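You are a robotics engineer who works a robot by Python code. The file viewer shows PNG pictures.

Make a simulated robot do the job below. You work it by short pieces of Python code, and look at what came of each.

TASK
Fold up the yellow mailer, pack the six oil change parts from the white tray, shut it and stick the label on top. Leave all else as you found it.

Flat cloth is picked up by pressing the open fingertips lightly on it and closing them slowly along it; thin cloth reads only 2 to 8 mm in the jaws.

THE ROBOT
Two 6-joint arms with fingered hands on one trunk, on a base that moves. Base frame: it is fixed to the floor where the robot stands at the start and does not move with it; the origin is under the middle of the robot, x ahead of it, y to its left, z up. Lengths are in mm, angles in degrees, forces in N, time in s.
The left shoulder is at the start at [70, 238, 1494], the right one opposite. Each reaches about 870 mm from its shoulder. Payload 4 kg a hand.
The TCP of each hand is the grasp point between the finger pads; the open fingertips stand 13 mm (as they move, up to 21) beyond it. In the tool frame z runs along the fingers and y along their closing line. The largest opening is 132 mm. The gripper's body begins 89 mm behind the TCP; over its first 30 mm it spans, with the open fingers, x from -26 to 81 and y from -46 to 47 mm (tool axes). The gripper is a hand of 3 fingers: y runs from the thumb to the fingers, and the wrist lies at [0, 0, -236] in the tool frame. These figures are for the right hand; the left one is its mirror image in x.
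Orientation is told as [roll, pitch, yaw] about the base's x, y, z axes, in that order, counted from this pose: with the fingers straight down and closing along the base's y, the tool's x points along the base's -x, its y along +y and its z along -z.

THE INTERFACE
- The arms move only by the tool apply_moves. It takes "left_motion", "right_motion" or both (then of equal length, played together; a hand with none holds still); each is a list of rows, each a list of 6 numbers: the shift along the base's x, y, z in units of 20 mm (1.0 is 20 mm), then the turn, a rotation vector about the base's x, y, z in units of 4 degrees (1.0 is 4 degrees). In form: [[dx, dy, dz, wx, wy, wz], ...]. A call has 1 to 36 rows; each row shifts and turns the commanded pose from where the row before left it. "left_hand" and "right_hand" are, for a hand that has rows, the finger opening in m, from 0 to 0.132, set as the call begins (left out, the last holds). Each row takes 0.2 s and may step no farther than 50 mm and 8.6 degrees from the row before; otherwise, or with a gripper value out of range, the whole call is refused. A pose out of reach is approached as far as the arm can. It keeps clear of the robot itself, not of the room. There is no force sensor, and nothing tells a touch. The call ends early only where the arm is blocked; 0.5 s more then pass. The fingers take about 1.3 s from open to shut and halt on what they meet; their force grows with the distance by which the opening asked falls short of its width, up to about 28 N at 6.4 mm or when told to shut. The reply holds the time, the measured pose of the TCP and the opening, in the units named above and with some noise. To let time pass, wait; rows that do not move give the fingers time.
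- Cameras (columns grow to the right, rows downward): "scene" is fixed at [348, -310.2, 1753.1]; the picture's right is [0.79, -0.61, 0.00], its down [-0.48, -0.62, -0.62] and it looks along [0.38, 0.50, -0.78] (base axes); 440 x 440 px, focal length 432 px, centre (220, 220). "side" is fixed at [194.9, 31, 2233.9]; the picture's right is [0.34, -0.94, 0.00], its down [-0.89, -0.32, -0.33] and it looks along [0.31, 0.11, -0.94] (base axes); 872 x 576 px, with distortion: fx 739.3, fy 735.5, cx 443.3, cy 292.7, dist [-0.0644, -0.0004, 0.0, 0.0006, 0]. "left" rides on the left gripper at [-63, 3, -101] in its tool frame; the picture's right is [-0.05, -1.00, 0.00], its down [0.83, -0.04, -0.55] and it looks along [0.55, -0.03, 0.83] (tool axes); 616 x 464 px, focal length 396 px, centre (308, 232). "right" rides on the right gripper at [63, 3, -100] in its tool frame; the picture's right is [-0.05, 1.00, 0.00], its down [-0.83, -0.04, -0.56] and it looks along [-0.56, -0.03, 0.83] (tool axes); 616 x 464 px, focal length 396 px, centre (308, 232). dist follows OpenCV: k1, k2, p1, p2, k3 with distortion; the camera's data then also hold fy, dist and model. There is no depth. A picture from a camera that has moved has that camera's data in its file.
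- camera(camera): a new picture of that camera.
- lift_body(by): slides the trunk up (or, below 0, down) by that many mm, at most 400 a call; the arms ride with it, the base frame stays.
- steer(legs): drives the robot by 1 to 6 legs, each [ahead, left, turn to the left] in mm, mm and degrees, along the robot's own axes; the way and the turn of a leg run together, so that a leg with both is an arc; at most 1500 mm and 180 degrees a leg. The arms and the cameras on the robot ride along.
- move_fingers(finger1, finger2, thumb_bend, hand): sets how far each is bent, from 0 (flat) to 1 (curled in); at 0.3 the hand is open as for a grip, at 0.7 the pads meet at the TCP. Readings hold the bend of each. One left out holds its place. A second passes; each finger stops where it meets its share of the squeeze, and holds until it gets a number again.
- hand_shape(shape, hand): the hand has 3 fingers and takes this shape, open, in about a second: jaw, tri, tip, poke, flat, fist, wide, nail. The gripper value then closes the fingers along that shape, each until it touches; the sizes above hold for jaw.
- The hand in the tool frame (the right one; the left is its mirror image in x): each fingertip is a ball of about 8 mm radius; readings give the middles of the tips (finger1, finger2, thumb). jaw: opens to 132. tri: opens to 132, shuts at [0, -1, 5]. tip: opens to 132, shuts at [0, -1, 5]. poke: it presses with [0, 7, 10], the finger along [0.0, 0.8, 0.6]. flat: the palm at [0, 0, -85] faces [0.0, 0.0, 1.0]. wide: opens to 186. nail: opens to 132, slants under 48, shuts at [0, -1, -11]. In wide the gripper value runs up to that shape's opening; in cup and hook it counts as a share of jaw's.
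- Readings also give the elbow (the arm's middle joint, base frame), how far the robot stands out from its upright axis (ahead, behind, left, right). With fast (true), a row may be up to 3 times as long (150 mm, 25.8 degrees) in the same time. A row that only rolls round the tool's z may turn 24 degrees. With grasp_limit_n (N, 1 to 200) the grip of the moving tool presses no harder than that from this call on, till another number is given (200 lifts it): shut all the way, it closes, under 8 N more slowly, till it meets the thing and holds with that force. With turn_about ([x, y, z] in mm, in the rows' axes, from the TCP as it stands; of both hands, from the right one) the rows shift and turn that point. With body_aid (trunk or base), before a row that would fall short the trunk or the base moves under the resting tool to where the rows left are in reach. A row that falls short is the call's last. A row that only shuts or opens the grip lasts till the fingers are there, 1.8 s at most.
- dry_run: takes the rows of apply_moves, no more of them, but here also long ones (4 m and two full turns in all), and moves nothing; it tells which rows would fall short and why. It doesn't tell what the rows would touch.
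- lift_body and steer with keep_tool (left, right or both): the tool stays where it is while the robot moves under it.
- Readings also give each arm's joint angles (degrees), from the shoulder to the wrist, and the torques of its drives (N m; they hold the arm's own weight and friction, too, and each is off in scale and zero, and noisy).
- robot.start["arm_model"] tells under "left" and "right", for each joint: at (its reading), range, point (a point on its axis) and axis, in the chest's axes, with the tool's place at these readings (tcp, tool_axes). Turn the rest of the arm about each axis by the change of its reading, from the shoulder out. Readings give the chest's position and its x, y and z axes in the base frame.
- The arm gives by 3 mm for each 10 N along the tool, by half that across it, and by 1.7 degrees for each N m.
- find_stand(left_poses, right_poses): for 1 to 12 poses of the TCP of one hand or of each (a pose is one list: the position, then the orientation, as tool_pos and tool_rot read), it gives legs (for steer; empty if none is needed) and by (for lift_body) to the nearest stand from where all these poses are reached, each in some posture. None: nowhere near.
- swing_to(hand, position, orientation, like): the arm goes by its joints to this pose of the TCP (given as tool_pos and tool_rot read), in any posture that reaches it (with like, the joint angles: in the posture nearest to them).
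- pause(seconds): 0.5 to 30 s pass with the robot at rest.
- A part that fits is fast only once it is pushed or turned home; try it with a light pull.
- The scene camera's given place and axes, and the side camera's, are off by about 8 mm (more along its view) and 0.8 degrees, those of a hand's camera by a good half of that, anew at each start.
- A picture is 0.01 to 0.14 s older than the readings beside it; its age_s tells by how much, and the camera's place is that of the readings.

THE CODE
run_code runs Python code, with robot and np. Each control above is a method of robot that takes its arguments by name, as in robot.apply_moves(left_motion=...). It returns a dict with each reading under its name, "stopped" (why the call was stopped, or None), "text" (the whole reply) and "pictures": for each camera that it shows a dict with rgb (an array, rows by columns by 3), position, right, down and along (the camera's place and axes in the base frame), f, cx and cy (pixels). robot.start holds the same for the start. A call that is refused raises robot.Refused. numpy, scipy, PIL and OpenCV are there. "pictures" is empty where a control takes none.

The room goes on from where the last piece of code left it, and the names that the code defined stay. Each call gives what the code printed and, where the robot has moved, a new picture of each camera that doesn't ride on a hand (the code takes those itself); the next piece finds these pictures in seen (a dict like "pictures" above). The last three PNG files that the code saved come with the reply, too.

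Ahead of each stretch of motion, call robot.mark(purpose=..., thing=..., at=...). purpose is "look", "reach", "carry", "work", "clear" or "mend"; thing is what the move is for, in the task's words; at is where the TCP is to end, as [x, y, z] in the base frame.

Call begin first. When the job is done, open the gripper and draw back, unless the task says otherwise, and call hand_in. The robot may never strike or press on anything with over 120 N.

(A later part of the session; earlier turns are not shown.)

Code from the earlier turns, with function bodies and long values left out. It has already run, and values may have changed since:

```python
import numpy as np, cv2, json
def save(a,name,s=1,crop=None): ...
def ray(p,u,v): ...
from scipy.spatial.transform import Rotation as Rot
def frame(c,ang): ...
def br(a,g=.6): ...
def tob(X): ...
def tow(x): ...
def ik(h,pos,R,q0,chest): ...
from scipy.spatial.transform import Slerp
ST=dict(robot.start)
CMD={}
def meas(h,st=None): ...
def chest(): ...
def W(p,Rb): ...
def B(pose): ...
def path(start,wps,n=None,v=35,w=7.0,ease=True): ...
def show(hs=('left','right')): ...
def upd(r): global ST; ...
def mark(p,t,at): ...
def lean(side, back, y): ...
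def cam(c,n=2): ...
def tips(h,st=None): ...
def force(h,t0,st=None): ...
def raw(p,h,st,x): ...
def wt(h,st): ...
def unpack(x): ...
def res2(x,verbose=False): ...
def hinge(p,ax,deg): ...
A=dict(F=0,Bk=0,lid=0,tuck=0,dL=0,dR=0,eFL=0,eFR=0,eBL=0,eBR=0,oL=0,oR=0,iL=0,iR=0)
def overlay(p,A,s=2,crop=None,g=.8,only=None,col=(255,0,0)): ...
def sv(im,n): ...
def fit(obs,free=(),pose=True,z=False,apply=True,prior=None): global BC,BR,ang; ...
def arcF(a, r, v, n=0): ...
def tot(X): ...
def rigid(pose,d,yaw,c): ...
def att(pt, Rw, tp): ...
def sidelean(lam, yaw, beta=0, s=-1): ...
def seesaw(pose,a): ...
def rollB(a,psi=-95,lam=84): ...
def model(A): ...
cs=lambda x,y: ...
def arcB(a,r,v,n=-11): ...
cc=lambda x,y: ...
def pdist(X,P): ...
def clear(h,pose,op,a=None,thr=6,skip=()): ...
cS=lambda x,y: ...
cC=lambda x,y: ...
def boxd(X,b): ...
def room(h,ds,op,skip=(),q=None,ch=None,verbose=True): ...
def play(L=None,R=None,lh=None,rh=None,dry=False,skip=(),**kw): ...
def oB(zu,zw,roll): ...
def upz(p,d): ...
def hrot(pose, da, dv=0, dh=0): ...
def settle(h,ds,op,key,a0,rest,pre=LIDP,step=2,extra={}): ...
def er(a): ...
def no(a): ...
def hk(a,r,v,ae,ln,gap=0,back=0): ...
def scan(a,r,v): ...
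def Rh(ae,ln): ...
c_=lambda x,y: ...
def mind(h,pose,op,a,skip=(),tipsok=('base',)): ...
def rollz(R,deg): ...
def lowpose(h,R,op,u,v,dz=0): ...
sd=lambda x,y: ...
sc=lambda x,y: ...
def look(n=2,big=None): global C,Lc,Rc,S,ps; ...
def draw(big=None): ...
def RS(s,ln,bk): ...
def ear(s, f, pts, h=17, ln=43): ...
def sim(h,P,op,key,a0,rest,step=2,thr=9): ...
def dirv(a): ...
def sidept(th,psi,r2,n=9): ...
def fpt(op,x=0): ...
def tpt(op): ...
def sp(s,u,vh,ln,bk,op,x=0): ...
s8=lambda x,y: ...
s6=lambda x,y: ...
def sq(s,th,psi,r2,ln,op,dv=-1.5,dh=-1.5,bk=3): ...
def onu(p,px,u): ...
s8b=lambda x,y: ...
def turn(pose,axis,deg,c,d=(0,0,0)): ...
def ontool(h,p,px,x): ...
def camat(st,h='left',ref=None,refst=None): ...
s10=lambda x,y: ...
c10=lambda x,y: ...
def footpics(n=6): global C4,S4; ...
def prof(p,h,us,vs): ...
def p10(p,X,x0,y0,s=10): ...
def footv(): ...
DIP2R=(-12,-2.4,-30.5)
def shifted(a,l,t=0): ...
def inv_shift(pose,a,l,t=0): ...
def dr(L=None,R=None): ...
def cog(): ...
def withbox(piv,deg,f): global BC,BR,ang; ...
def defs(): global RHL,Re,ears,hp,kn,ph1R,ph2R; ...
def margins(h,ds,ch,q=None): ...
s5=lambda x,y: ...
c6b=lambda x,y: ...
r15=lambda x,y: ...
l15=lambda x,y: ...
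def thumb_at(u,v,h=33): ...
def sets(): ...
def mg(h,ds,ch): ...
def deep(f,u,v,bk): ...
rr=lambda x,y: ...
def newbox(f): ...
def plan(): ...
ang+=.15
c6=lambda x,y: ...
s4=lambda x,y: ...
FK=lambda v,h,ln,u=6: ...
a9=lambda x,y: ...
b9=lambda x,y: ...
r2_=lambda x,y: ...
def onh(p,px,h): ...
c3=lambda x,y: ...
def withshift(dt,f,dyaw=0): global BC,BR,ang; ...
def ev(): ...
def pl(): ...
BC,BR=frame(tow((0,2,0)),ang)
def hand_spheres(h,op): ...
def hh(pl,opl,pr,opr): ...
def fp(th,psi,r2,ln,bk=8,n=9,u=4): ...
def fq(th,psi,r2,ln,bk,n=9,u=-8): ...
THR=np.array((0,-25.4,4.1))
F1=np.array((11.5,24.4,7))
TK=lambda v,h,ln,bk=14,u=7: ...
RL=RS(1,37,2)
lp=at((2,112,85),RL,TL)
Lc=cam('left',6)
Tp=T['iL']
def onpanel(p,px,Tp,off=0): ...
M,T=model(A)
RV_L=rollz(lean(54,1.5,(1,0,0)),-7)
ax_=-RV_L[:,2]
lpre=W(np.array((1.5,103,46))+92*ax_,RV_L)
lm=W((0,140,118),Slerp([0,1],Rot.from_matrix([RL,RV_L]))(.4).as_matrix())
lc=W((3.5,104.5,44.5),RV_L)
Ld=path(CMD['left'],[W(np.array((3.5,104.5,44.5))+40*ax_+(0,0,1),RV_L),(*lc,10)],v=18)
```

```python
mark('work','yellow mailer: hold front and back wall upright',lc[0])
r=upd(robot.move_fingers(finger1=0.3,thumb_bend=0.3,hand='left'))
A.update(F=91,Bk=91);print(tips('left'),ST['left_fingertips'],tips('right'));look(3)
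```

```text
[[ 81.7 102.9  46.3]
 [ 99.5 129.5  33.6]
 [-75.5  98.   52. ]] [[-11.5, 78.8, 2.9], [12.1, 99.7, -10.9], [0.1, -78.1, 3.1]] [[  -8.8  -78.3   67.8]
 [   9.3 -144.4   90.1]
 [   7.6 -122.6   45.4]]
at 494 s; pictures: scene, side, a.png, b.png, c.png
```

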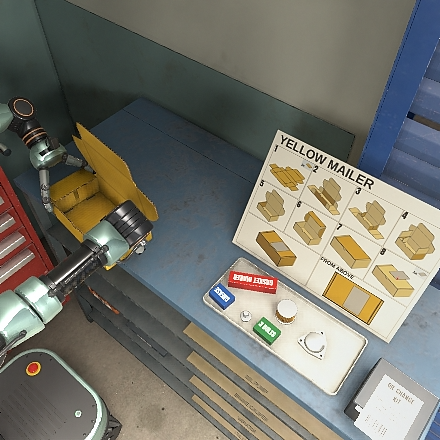

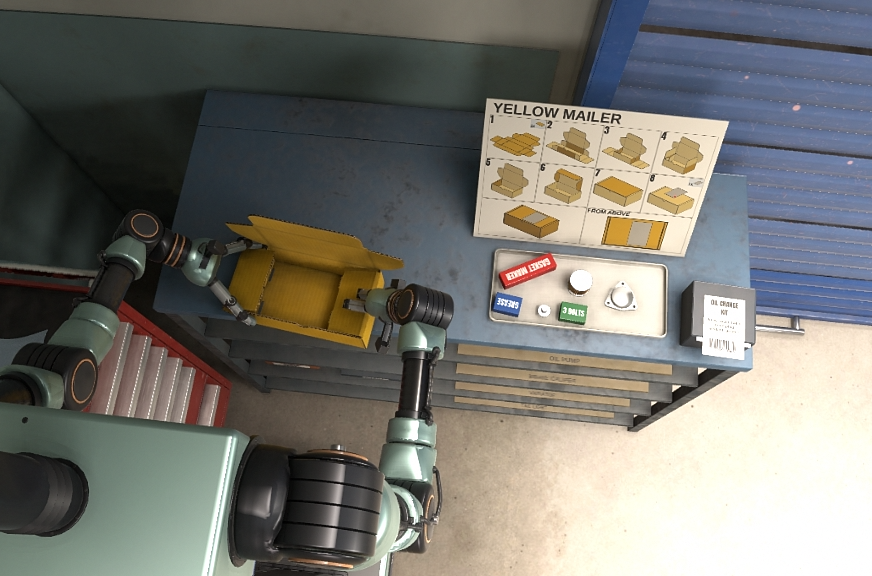

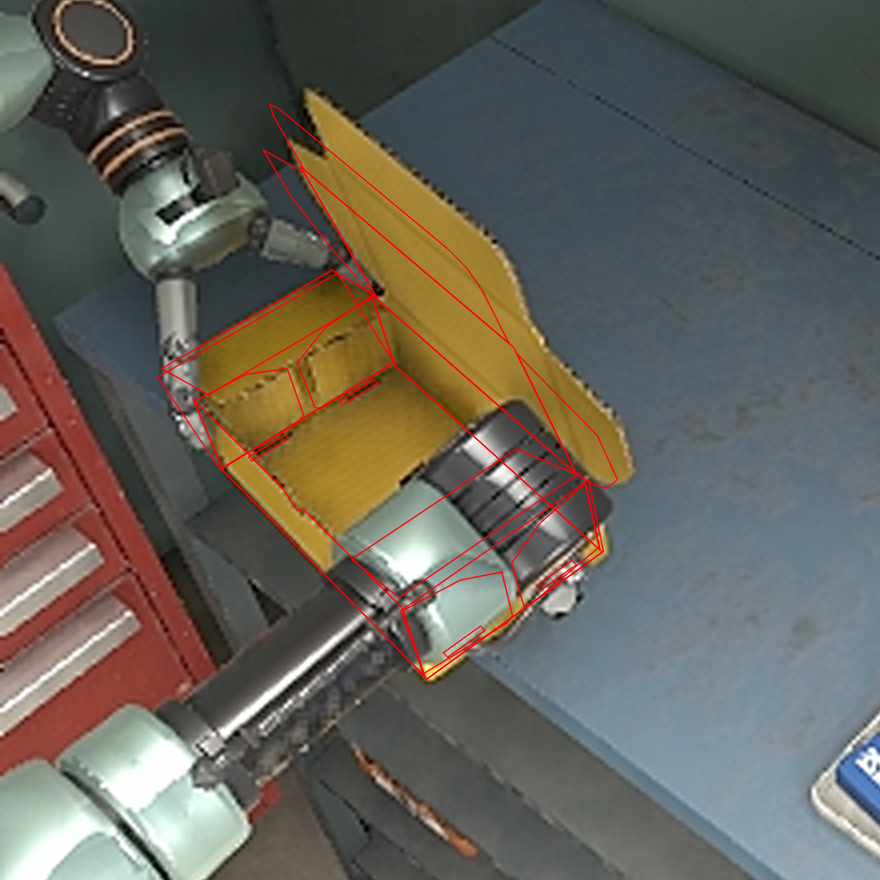

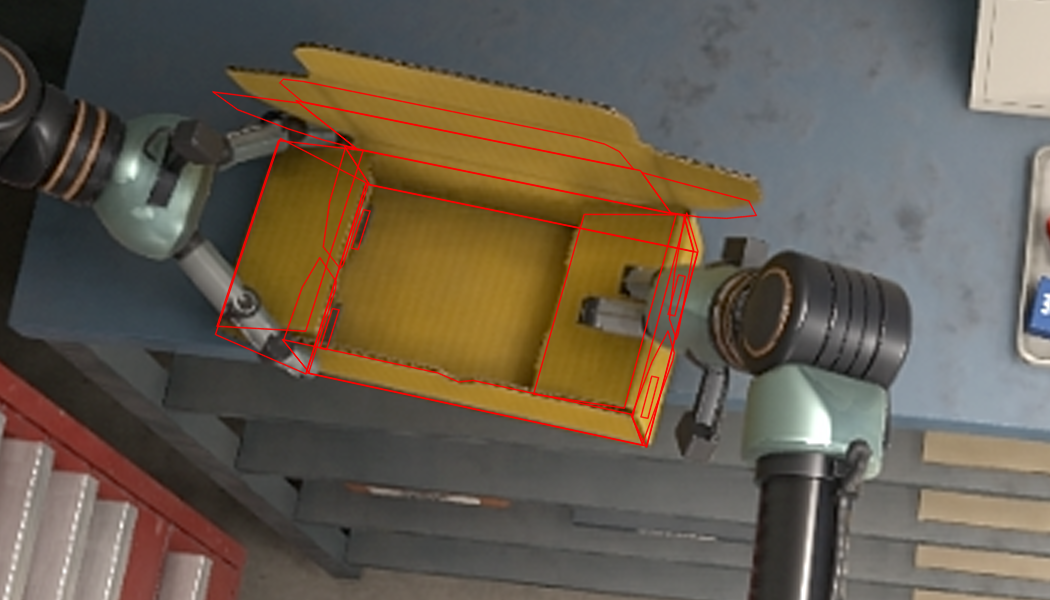

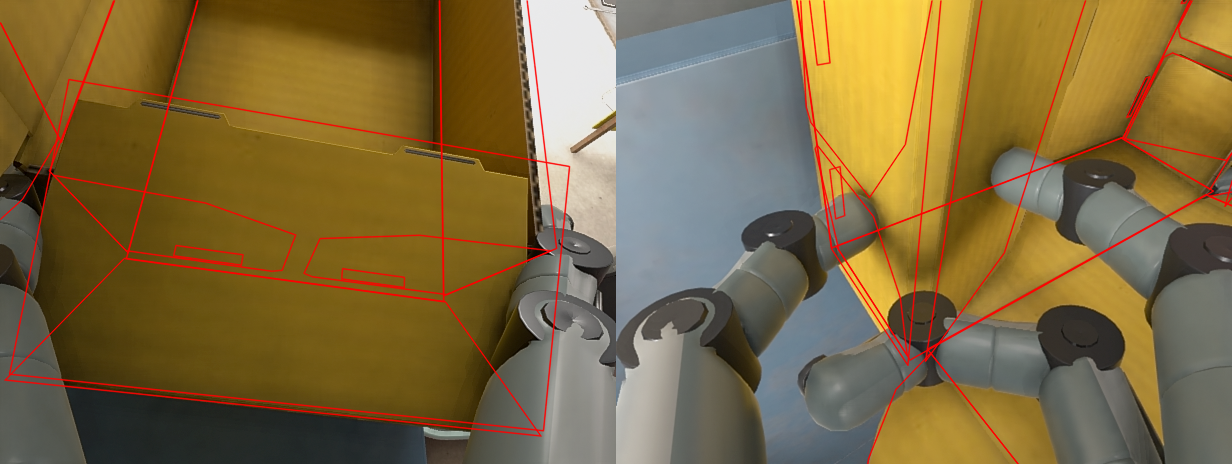

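```python
BC,BR=frame(tow((1.5,-4,0)),ang)
play(L=path(CMD['left'],[turn(CMD['left'],(0,0,1),0,(0,0,0),(-3,-3,0))],n=3))
print(tips('left'),ST['left_fingertips'],tips('right'));A.update(iL=122,Bk=90);look(4)
```

```text
[[ 80.9 106.1  47.2]
 [ 98.7 132.6  34.4]
 [-75.2 100.7  53.6]] [[-11.5, 78.8, 2.9], [12.1, 99.7, -10.9], [-0.6, -77.1, 2.9]] [[  -9.9  -74.6   67.6]
 [   8.4 -140.6   90. ]
 [   6.6 -118.8   45.3]]
at 495 s; pictures: scene, side, a.png, b.png, c.png
```

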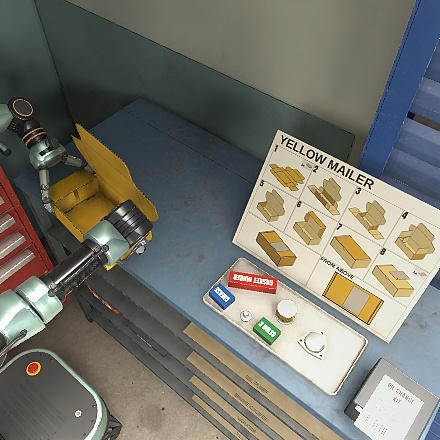

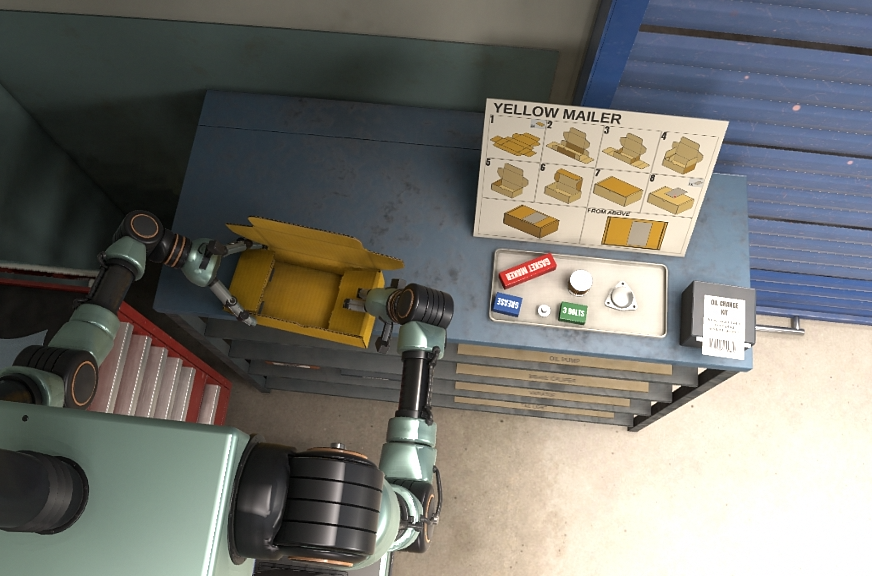

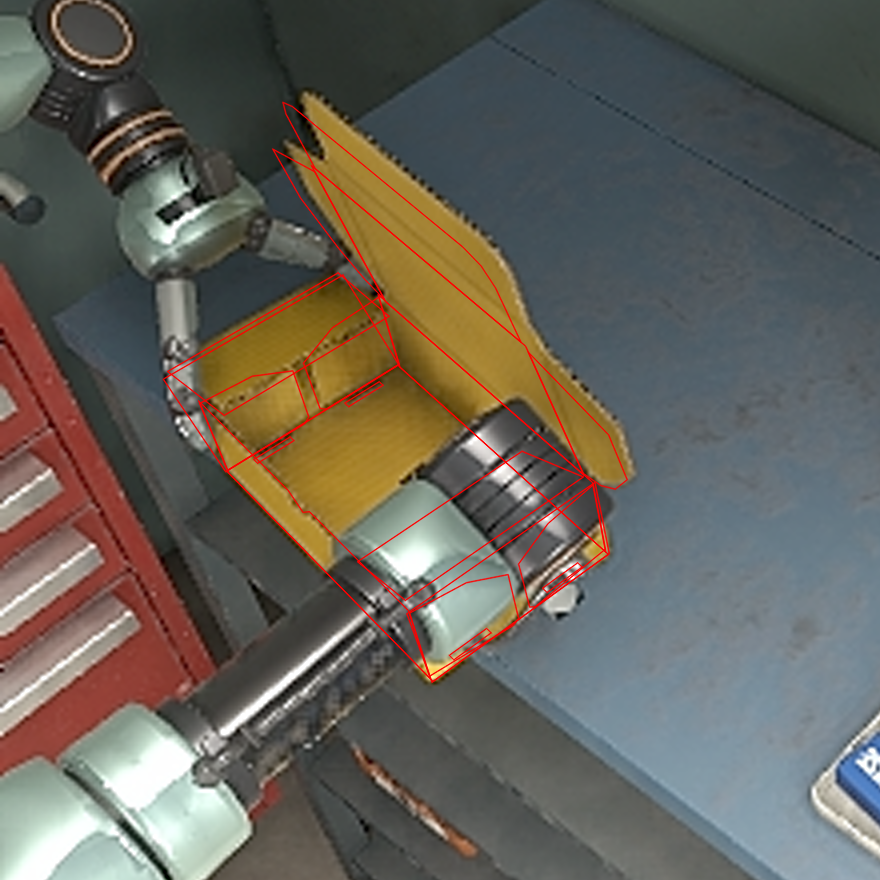

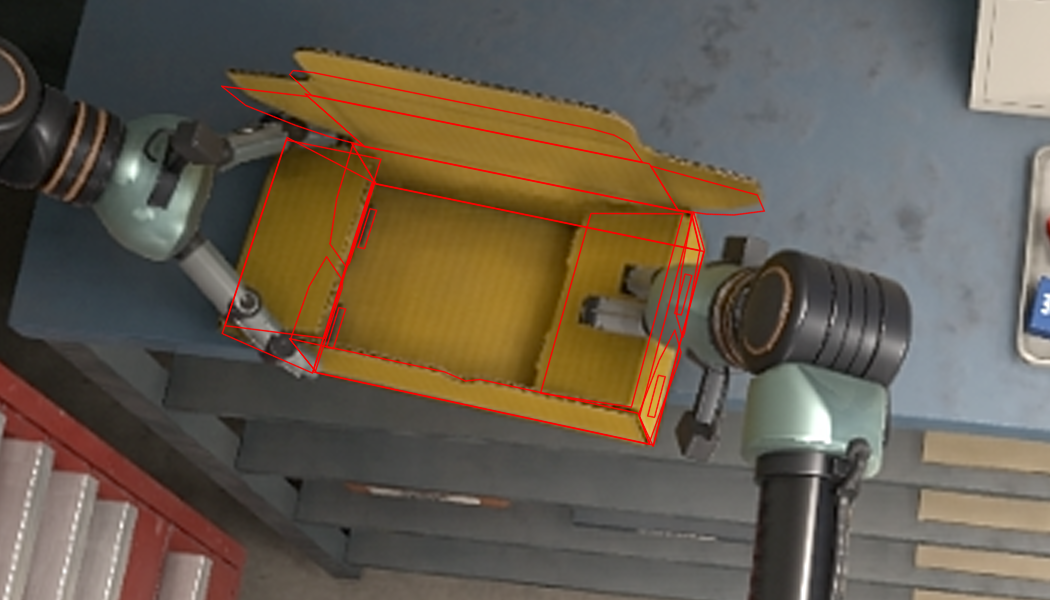

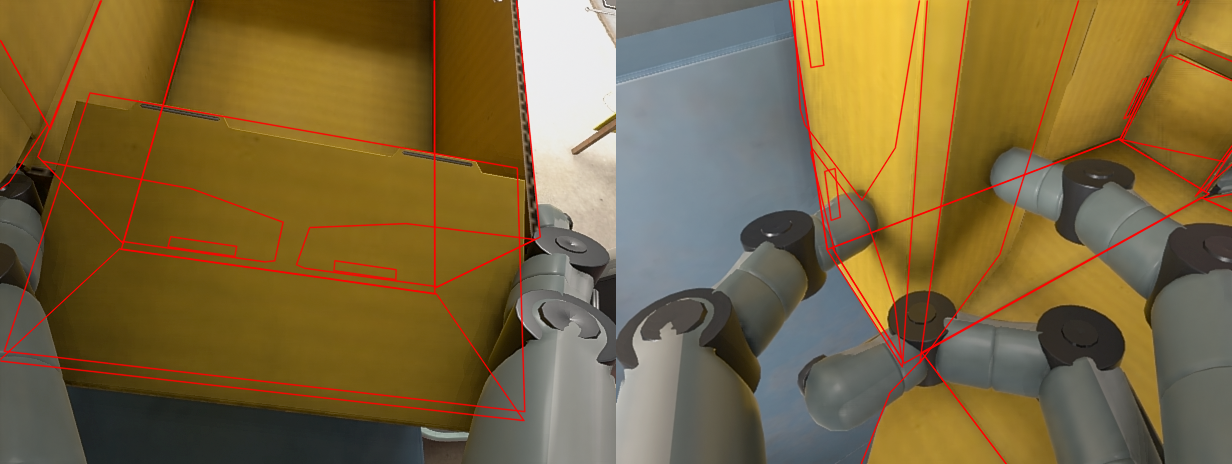

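```python
BC,BR=frame(tow((0,1.5,0)),ang)
r=upd(robot.move_fingers(finger1=0.335,hand='left'))
print(tips('left'),ST['left_fingertips'],tips('right'));A.update(Bk=90.5);look(4)
```

```text
[[ 80.5 104.9  48.8]
 [ 97.2 131.4  35.8]
 [-76.6  99.6  53.1]] [[-12.1, 80.7, 1.8], [11.9, 100.4, -11.9], [0.4, -76.0, 3.9]] [[ -10.   -76.1   67.7]
 [   8.2 -142.2   90.1]
 [   6.5 -120.4   45.4]]
at 496 s; pictures: scene, side, a.png, b.png, c.png
```

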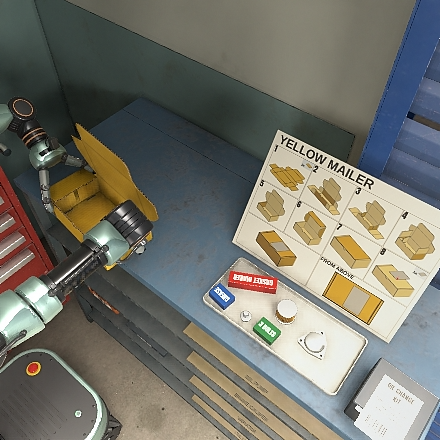

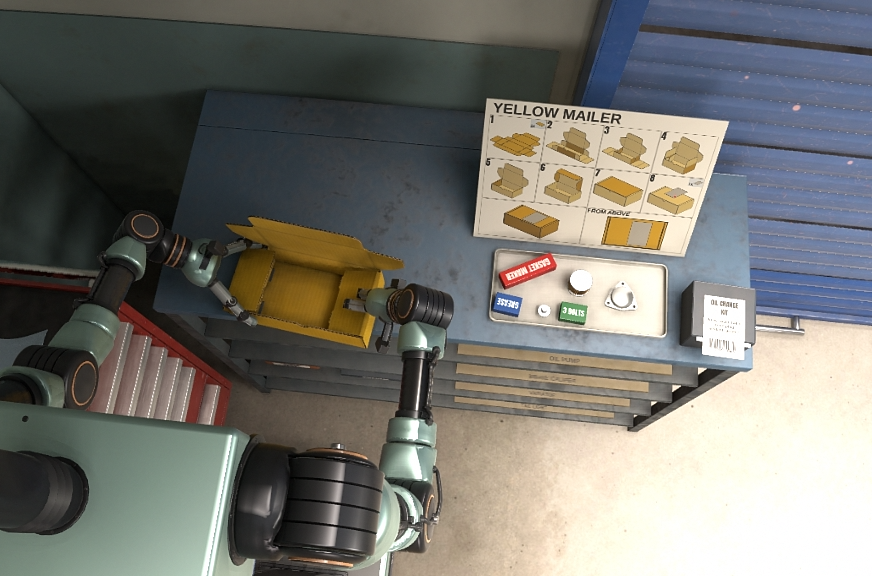

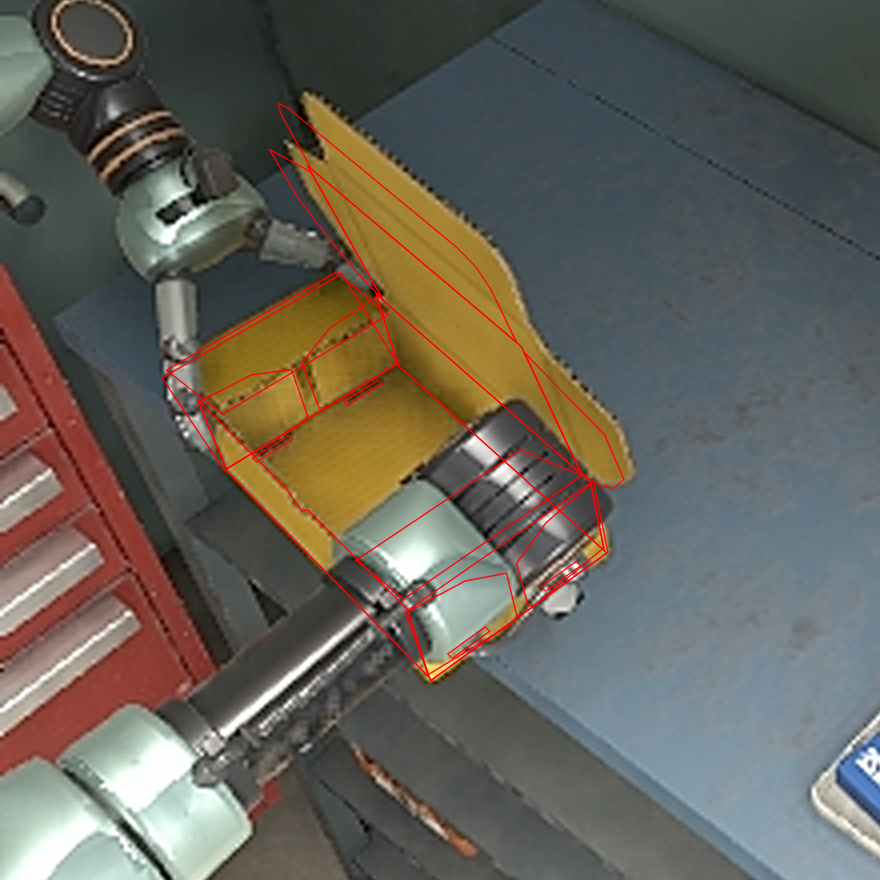

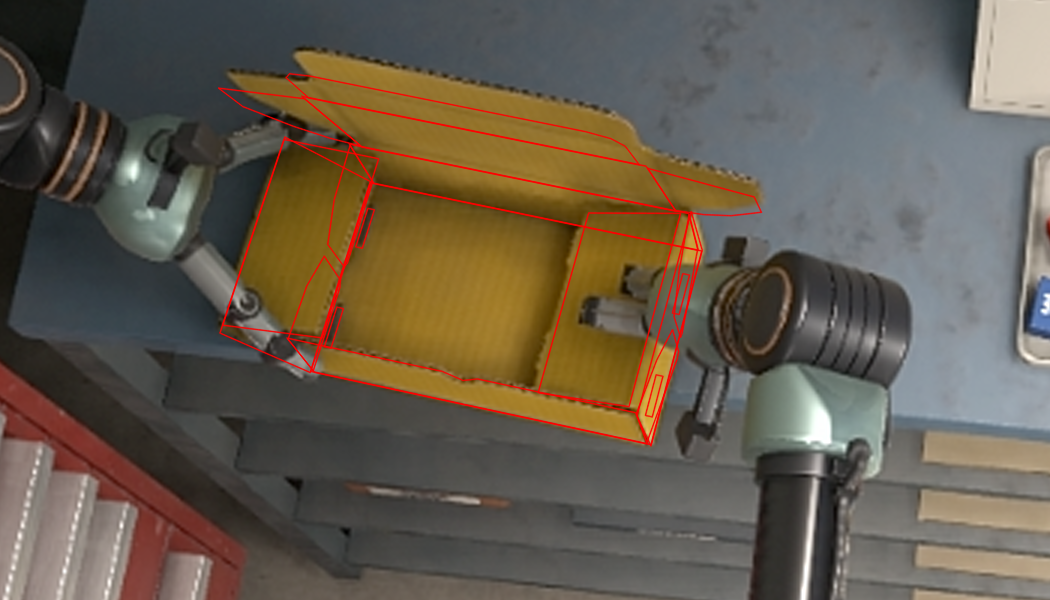

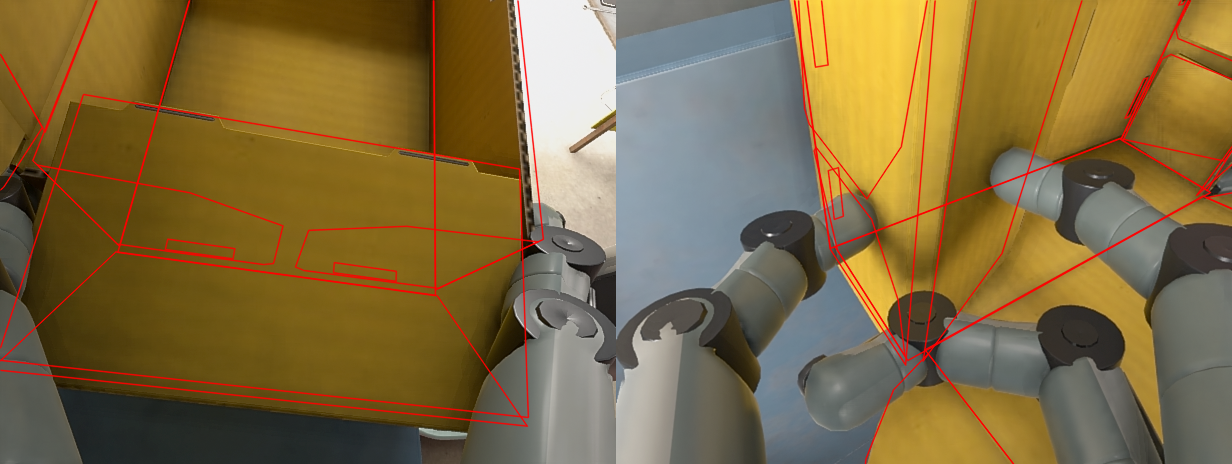

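```python
import inspect
print(A)
look(2)
```

```text
{'F': 91, 'Bk': 90.5, 'lid': 9, 'tuck': 0, 'dL': 0, 'dR': 0, 'eFL': 90, 'eFR': 85, 'eBL': 90, 'eBR': 86, 'oL': 50, 'oR': 91, 'iL': 122, 'iR': 112, 'pitch': 0, 'roll': 0, 'dz': 0}
at 496 s; pictures: a.png, b.png, c.png
```

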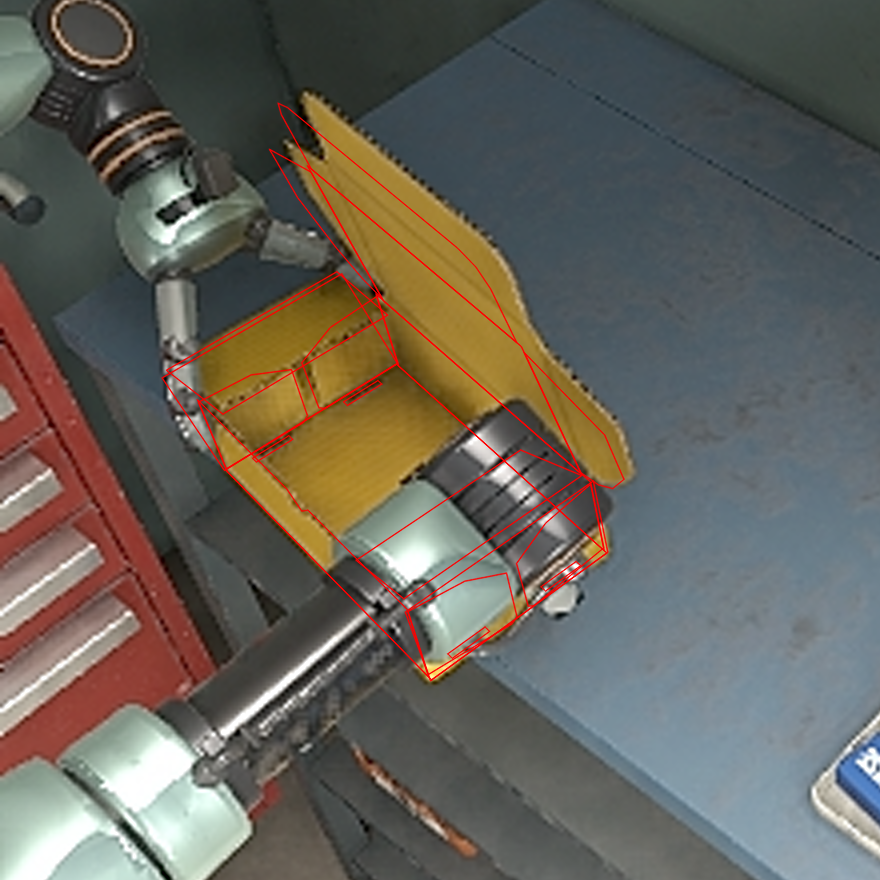

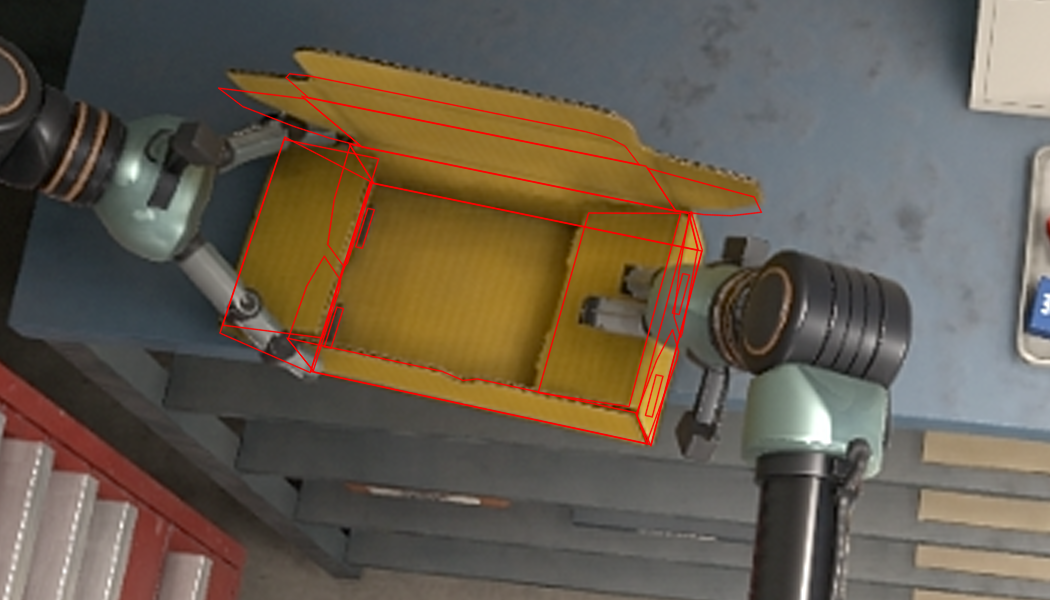

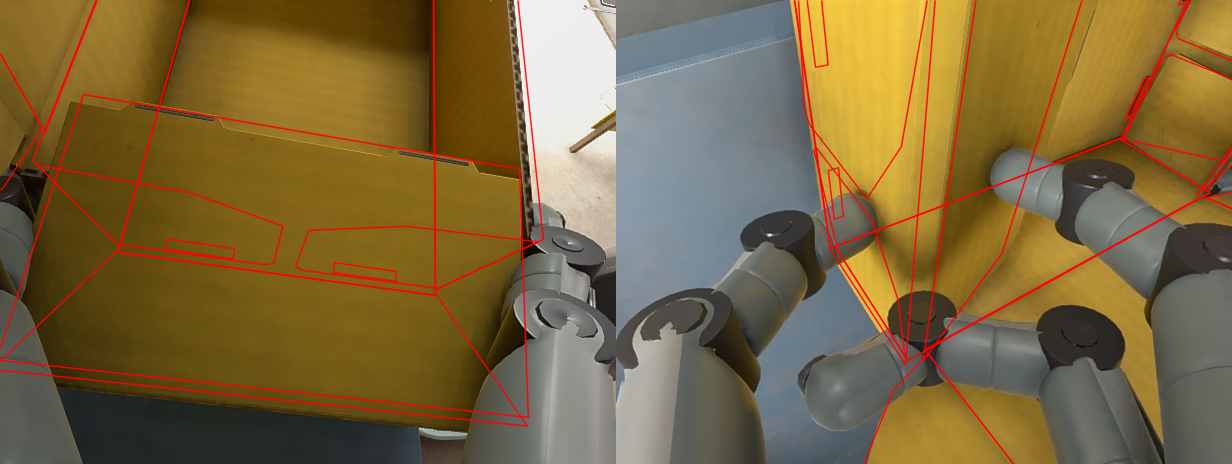

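```python
import linecache
ks=sorted([k for k in linecache.cache if k.startswith('code') or 'code' in k and k[-1].isdigit()],key=lambda k:int(''.join(c for c in k if c.isdigit()) or 0))
print(ks[-5:])
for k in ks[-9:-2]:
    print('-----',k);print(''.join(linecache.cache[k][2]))
show();print(tips('right'),tips('left'));print({k:ST[k] for k in ST if 'bend' in k or 'finger' in k})
```

```text
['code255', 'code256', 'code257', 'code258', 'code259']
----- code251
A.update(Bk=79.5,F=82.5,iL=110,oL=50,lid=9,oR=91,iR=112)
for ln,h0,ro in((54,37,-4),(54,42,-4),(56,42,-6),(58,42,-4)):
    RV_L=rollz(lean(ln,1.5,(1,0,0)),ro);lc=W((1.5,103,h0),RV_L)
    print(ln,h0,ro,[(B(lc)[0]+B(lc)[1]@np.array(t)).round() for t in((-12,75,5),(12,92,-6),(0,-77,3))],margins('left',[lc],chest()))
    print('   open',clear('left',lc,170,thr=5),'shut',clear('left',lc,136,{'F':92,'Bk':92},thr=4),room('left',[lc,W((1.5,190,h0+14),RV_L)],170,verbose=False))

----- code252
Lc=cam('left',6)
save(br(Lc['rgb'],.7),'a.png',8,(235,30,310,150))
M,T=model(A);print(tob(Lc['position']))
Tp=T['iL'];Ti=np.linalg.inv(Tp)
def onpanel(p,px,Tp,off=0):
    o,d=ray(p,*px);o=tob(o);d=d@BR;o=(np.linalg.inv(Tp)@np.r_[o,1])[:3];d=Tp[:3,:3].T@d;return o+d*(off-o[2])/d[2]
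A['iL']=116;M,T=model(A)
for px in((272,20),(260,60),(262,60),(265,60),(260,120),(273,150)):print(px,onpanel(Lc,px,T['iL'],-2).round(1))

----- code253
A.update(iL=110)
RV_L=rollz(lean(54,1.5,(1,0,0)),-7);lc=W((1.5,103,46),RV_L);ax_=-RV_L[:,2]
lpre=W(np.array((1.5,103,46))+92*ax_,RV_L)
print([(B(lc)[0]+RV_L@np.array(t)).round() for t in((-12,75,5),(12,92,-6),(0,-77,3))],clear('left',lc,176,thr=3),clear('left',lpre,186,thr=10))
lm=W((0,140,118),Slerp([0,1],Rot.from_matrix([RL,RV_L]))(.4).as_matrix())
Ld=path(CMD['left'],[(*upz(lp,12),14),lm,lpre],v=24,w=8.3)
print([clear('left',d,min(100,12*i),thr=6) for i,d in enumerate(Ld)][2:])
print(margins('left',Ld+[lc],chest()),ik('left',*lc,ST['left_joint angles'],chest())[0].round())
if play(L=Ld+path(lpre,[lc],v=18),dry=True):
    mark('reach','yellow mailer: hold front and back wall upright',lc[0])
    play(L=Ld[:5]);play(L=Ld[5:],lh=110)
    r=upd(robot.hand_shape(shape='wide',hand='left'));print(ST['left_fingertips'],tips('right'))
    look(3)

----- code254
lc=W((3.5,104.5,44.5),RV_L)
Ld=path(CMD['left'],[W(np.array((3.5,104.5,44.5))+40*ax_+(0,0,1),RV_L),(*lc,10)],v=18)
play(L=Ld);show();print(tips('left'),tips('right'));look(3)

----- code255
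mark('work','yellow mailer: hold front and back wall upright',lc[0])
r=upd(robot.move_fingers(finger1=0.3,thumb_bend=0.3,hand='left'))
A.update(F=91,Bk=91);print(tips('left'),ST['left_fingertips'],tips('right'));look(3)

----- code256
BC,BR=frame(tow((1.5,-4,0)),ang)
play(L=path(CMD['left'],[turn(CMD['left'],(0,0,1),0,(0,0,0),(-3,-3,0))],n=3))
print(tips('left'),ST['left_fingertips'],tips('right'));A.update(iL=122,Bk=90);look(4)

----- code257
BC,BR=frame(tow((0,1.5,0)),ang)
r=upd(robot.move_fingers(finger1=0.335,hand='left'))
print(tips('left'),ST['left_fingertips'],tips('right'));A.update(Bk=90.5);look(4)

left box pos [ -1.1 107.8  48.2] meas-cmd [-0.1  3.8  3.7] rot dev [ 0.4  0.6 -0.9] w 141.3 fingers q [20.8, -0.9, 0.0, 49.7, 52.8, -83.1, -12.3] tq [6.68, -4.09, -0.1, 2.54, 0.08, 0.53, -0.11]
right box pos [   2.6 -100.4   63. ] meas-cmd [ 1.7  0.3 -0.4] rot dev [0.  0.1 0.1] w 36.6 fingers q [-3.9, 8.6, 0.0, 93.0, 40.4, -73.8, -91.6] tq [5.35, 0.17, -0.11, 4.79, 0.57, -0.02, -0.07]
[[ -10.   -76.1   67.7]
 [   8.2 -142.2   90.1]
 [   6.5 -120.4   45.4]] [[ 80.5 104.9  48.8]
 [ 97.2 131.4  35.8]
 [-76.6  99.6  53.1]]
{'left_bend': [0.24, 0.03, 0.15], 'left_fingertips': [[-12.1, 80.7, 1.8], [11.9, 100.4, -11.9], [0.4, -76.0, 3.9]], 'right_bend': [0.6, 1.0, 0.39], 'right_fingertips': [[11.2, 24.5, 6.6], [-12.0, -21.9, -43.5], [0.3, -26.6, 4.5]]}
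at 496 s; pictures: none, as the robot has not moved
```

```python
Rc=cam('right',6);Lc=cam('left',6)
save(br(Rc['rgb'],.8),'a.png',5,(430,0,616,230))
save(br(Lc['rgb'],.8),'b.png',4,(0,0,230,280))
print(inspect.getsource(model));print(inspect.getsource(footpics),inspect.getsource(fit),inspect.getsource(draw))
```

```text
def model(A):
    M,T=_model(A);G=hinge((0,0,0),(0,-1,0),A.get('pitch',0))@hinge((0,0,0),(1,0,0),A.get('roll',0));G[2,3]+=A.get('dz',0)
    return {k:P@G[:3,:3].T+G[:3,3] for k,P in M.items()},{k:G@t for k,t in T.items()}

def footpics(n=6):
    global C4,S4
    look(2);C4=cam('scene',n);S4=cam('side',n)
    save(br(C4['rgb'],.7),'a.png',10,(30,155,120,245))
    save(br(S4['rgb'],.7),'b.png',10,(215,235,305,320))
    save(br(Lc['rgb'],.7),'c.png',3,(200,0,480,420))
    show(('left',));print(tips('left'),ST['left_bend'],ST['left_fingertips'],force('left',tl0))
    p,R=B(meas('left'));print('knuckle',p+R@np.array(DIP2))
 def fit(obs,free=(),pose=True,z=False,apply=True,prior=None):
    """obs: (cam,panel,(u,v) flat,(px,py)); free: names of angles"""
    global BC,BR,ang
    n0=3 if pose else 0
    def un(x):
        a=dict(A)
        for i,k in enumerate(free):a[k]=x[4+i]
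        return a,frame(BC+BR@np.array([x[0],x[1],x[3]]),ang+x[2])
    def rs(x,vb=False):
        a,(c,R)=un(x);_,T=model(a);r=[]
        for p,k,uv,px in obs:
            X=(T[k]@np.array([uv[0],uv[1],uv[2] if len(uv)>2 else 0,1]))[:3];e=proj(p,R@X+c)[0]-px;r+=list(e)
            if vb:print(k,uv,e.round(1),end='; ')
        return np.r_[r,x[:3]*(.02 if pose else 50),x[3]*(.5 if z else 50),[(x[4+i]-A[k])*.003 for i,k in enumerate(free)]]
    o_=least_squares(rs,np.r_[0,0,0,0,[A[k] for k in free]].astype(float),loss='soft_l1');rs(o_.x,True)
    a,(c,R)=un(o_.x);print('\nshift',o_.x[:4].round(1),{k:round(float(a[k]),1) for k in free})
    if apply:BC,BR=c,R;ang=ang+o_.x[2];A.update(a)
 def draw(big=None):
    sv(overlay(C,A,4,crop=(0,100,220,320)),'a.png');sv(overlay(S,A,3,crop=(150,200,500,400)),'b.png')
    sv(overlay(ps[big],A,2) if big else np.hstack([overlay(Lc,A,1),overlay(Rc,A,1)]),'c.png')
at 496 s; pictures: a.png, b.png
```

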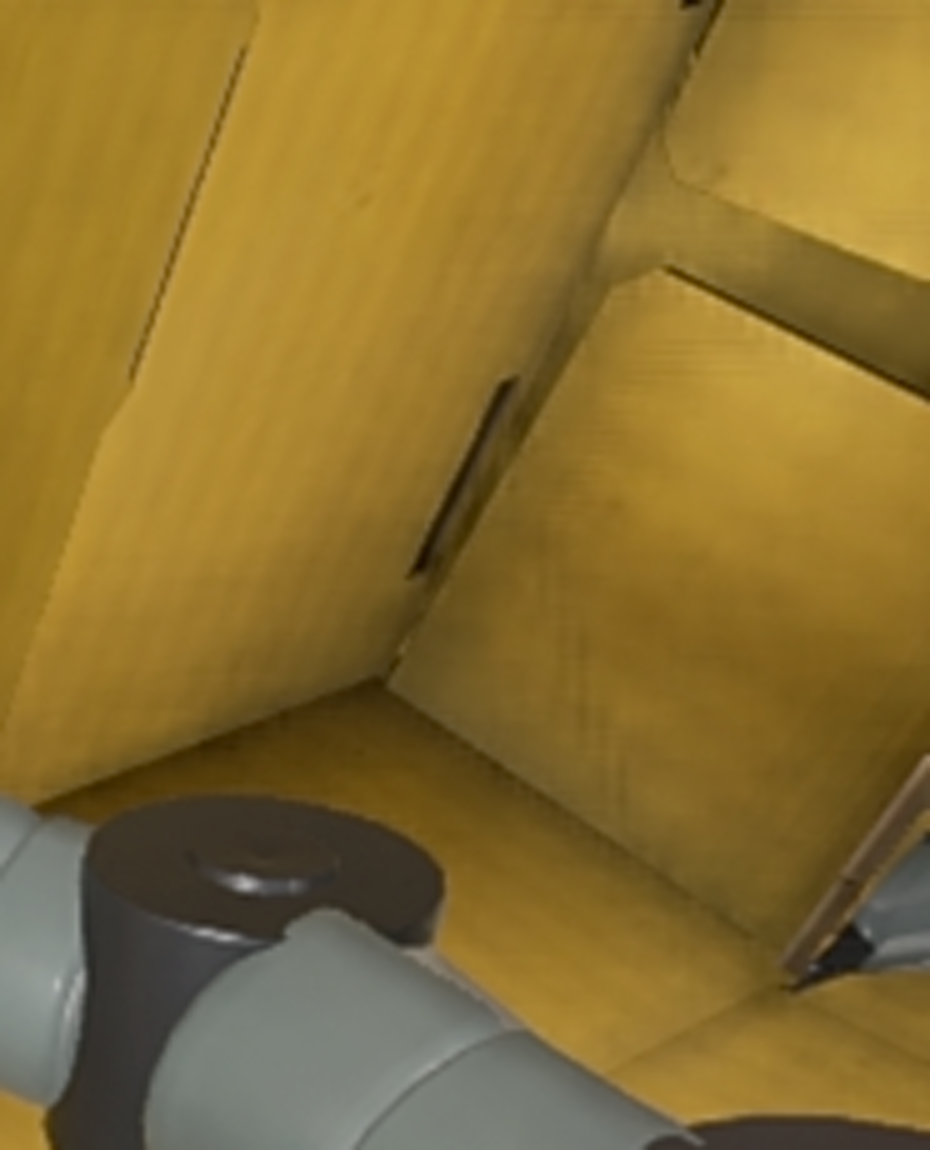

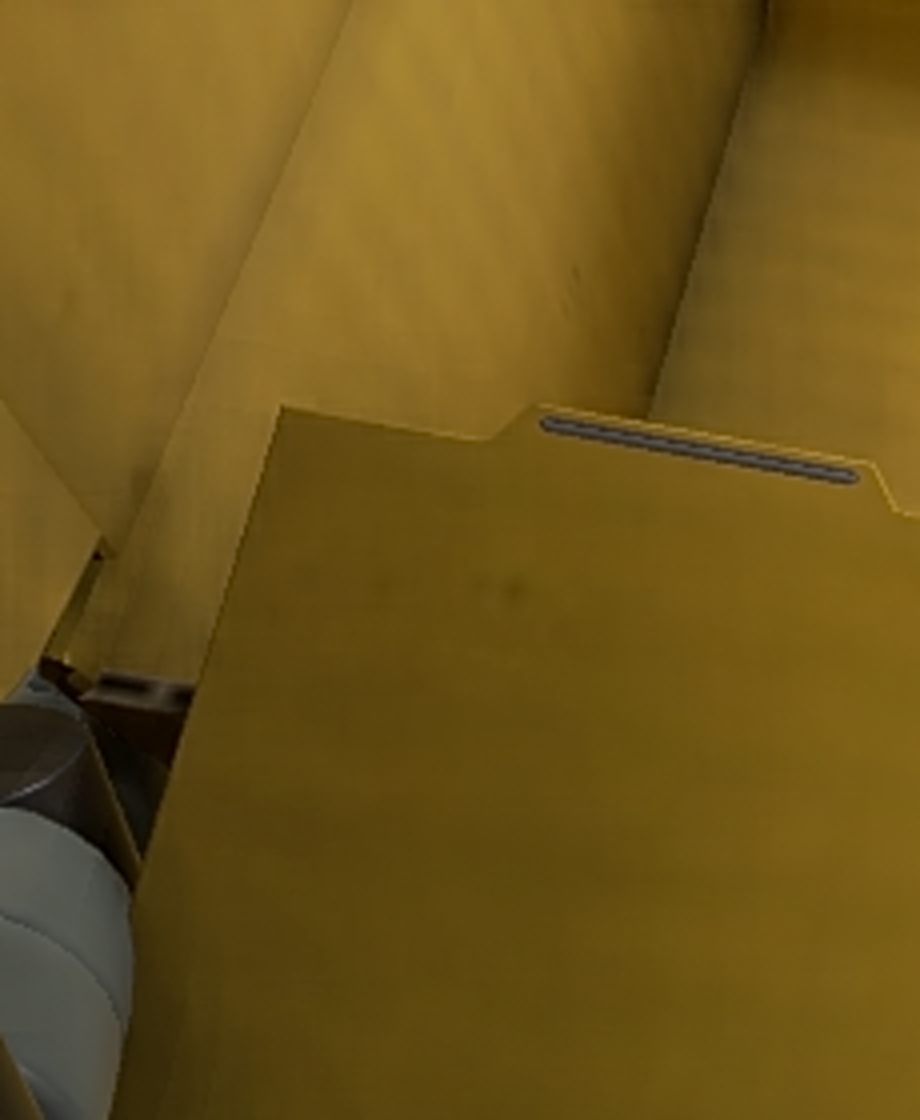

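```python
for px in((87.5,0),(55,82),(24,165)):print(onh(Lc,px,69).round(1),onh(Lc,px,67).round(1))
for px in((192,0),(162,105)):print(onh(Lc,px,0).round(1))
for px in((70,101),(36,215),(521,178),(517,0),(525,170),(431,0),(431,150)):print(px,onh(Lc,px,69).round(1),onh(Lc,px,0).round(1))
print(tob(Lc['position']))
print(clear('left',meas('left'),150,{'Bk':87},thr=8))
```

```text
[68.5 57.9 69. ] [69.8 55.9 67. ]
[68.3 87.1 69. ] [69.6 85.7 67. ]
[ 67.8 111.7  69. ] [ 69.1 110.8  67. ]
[ 65.2 -25.7   0. ]
[65.5 41.   0. ]
(70, 101) [63.1 92.  69. ] [104.6  47.1   0. ]
(36, 215) [ 61.2 123.6  69. ] [101.2 102.3   0. ]
(521, 178) [-61.   92.2  69. ] [-112.2   47.6    0. ]
(517, 0) [-65.7  21.2  69. ] [-120.3  -76.5    0. ]
(525, 170) [-62.5  89.4  69. ] [-114.8   42.5    0. ]
(431, 0) [-34.2  29.8  69. ] [-65.4 -61.4   0. ]
(431, 150) [-34.1  88.1  69. ] [-65.1  40.3   0. ]
[  7.5 152.1 161.5]
['F:T2 1', 'Bk:A2 -0', 'dL:A1 0', 'eFL:T2 2', 'eBL:A2 -0', 'oL:B1 -6', 'iL:B1 -11']
at 496 s; pictures: none, as the robot has not moved
```

```python
A.update(Bk=87.3)
d1=TK(-120,44,25);d2=TK(-119.5,41,15)
for d in(CMD['right'],d1,d2):
    p,R=B(d);print('th',(p+R@THR).round(),'f1',(p+R@F1).round(),'kn',(p+R@np.array(DIP2R)).round(),margins('right',[d],chest()),clear('right',d,40,{'iR':130},thr=6))
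P=path(CMD['right'],[d1,d2],v=6,w=4)
if play(R=P,dry=True):
    tr0=np.array(ST['right_joint torques'])
    mark('work','yellow mailer: fold the right inner wall down',d2[0])
    play(R=P);A.update(iR=130);show();print(ST['right_fingertips'],tips('right'),force('right',tr0));look(3)
```

```text
th [   5. -120.   47.] f1 [-12. -76.  68.] kn [   7. -119.   90.] [np.float64(17.5)] ['eFR:Ttip -1', 'eBR:Ttip -6', 'oR:Ttip -5', 'iR:Atip 5']
th [   7. -120.   44.] f1 [ -8. -73.  59.] kn [   9. -113.   87.] [np.float64(12.3)] ['eFR:T2 1', 'eBR:Ttip -7', 'oR:Ttip -5', 'iR:Atip -0']
th [   7. -119.   41.] f1 [ -7. -71.  48.] kn [   9. -106.   82.] [np.float64(5.0)] ['eFR:T2 0', 'eBR:Ttip -8', 'oR:Ttip -5', 'iR:Atip -6']
right room {}
right rows 6 ik err 0.0 margin 5 maxstep 6 end q [ -3.  -4.   0.  95.   9. -77. -87.] []
every row is in reach

left box pos [ -1.1 107.5  48.3] meas-cmd [-0.1  3.5  3.8] rot dev [ 0.5  0.4 -0.6] w 141.1 fingers q [20.7, -0.9, 0.0, 49.8, 52.8, -83.0, -12.3] tq [6.5, -3.23, -0.15, 2.8, 0.16, 0.37, -0.13]
right box pos [  4.3 -97.1  53.4] meas-cmd [-0.2 -1.1  2.4] rot dev [0.  0.2 0.2] w 36.3 fingers q [-3.2, -3.8, 0.0, 95.9, 9.7, -77.7, -86.9] tq [5.79, -2.64, -0.24, 4.06, 0.62, 0.15, -0.02]
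[[12.2, 23.5, 6.2], [-12.0, -21.9, -43.5], [-0.2, -27.1, 3.6]] [[  -7.6  -72.8   50.4]
 [   7.4 -129.2   91.8]
 [   7.1 -122.4   43.5]] [-1.9 -3.   3.1]
at 497 s; pictures: scene, side, a.png, b.png, c.png
```

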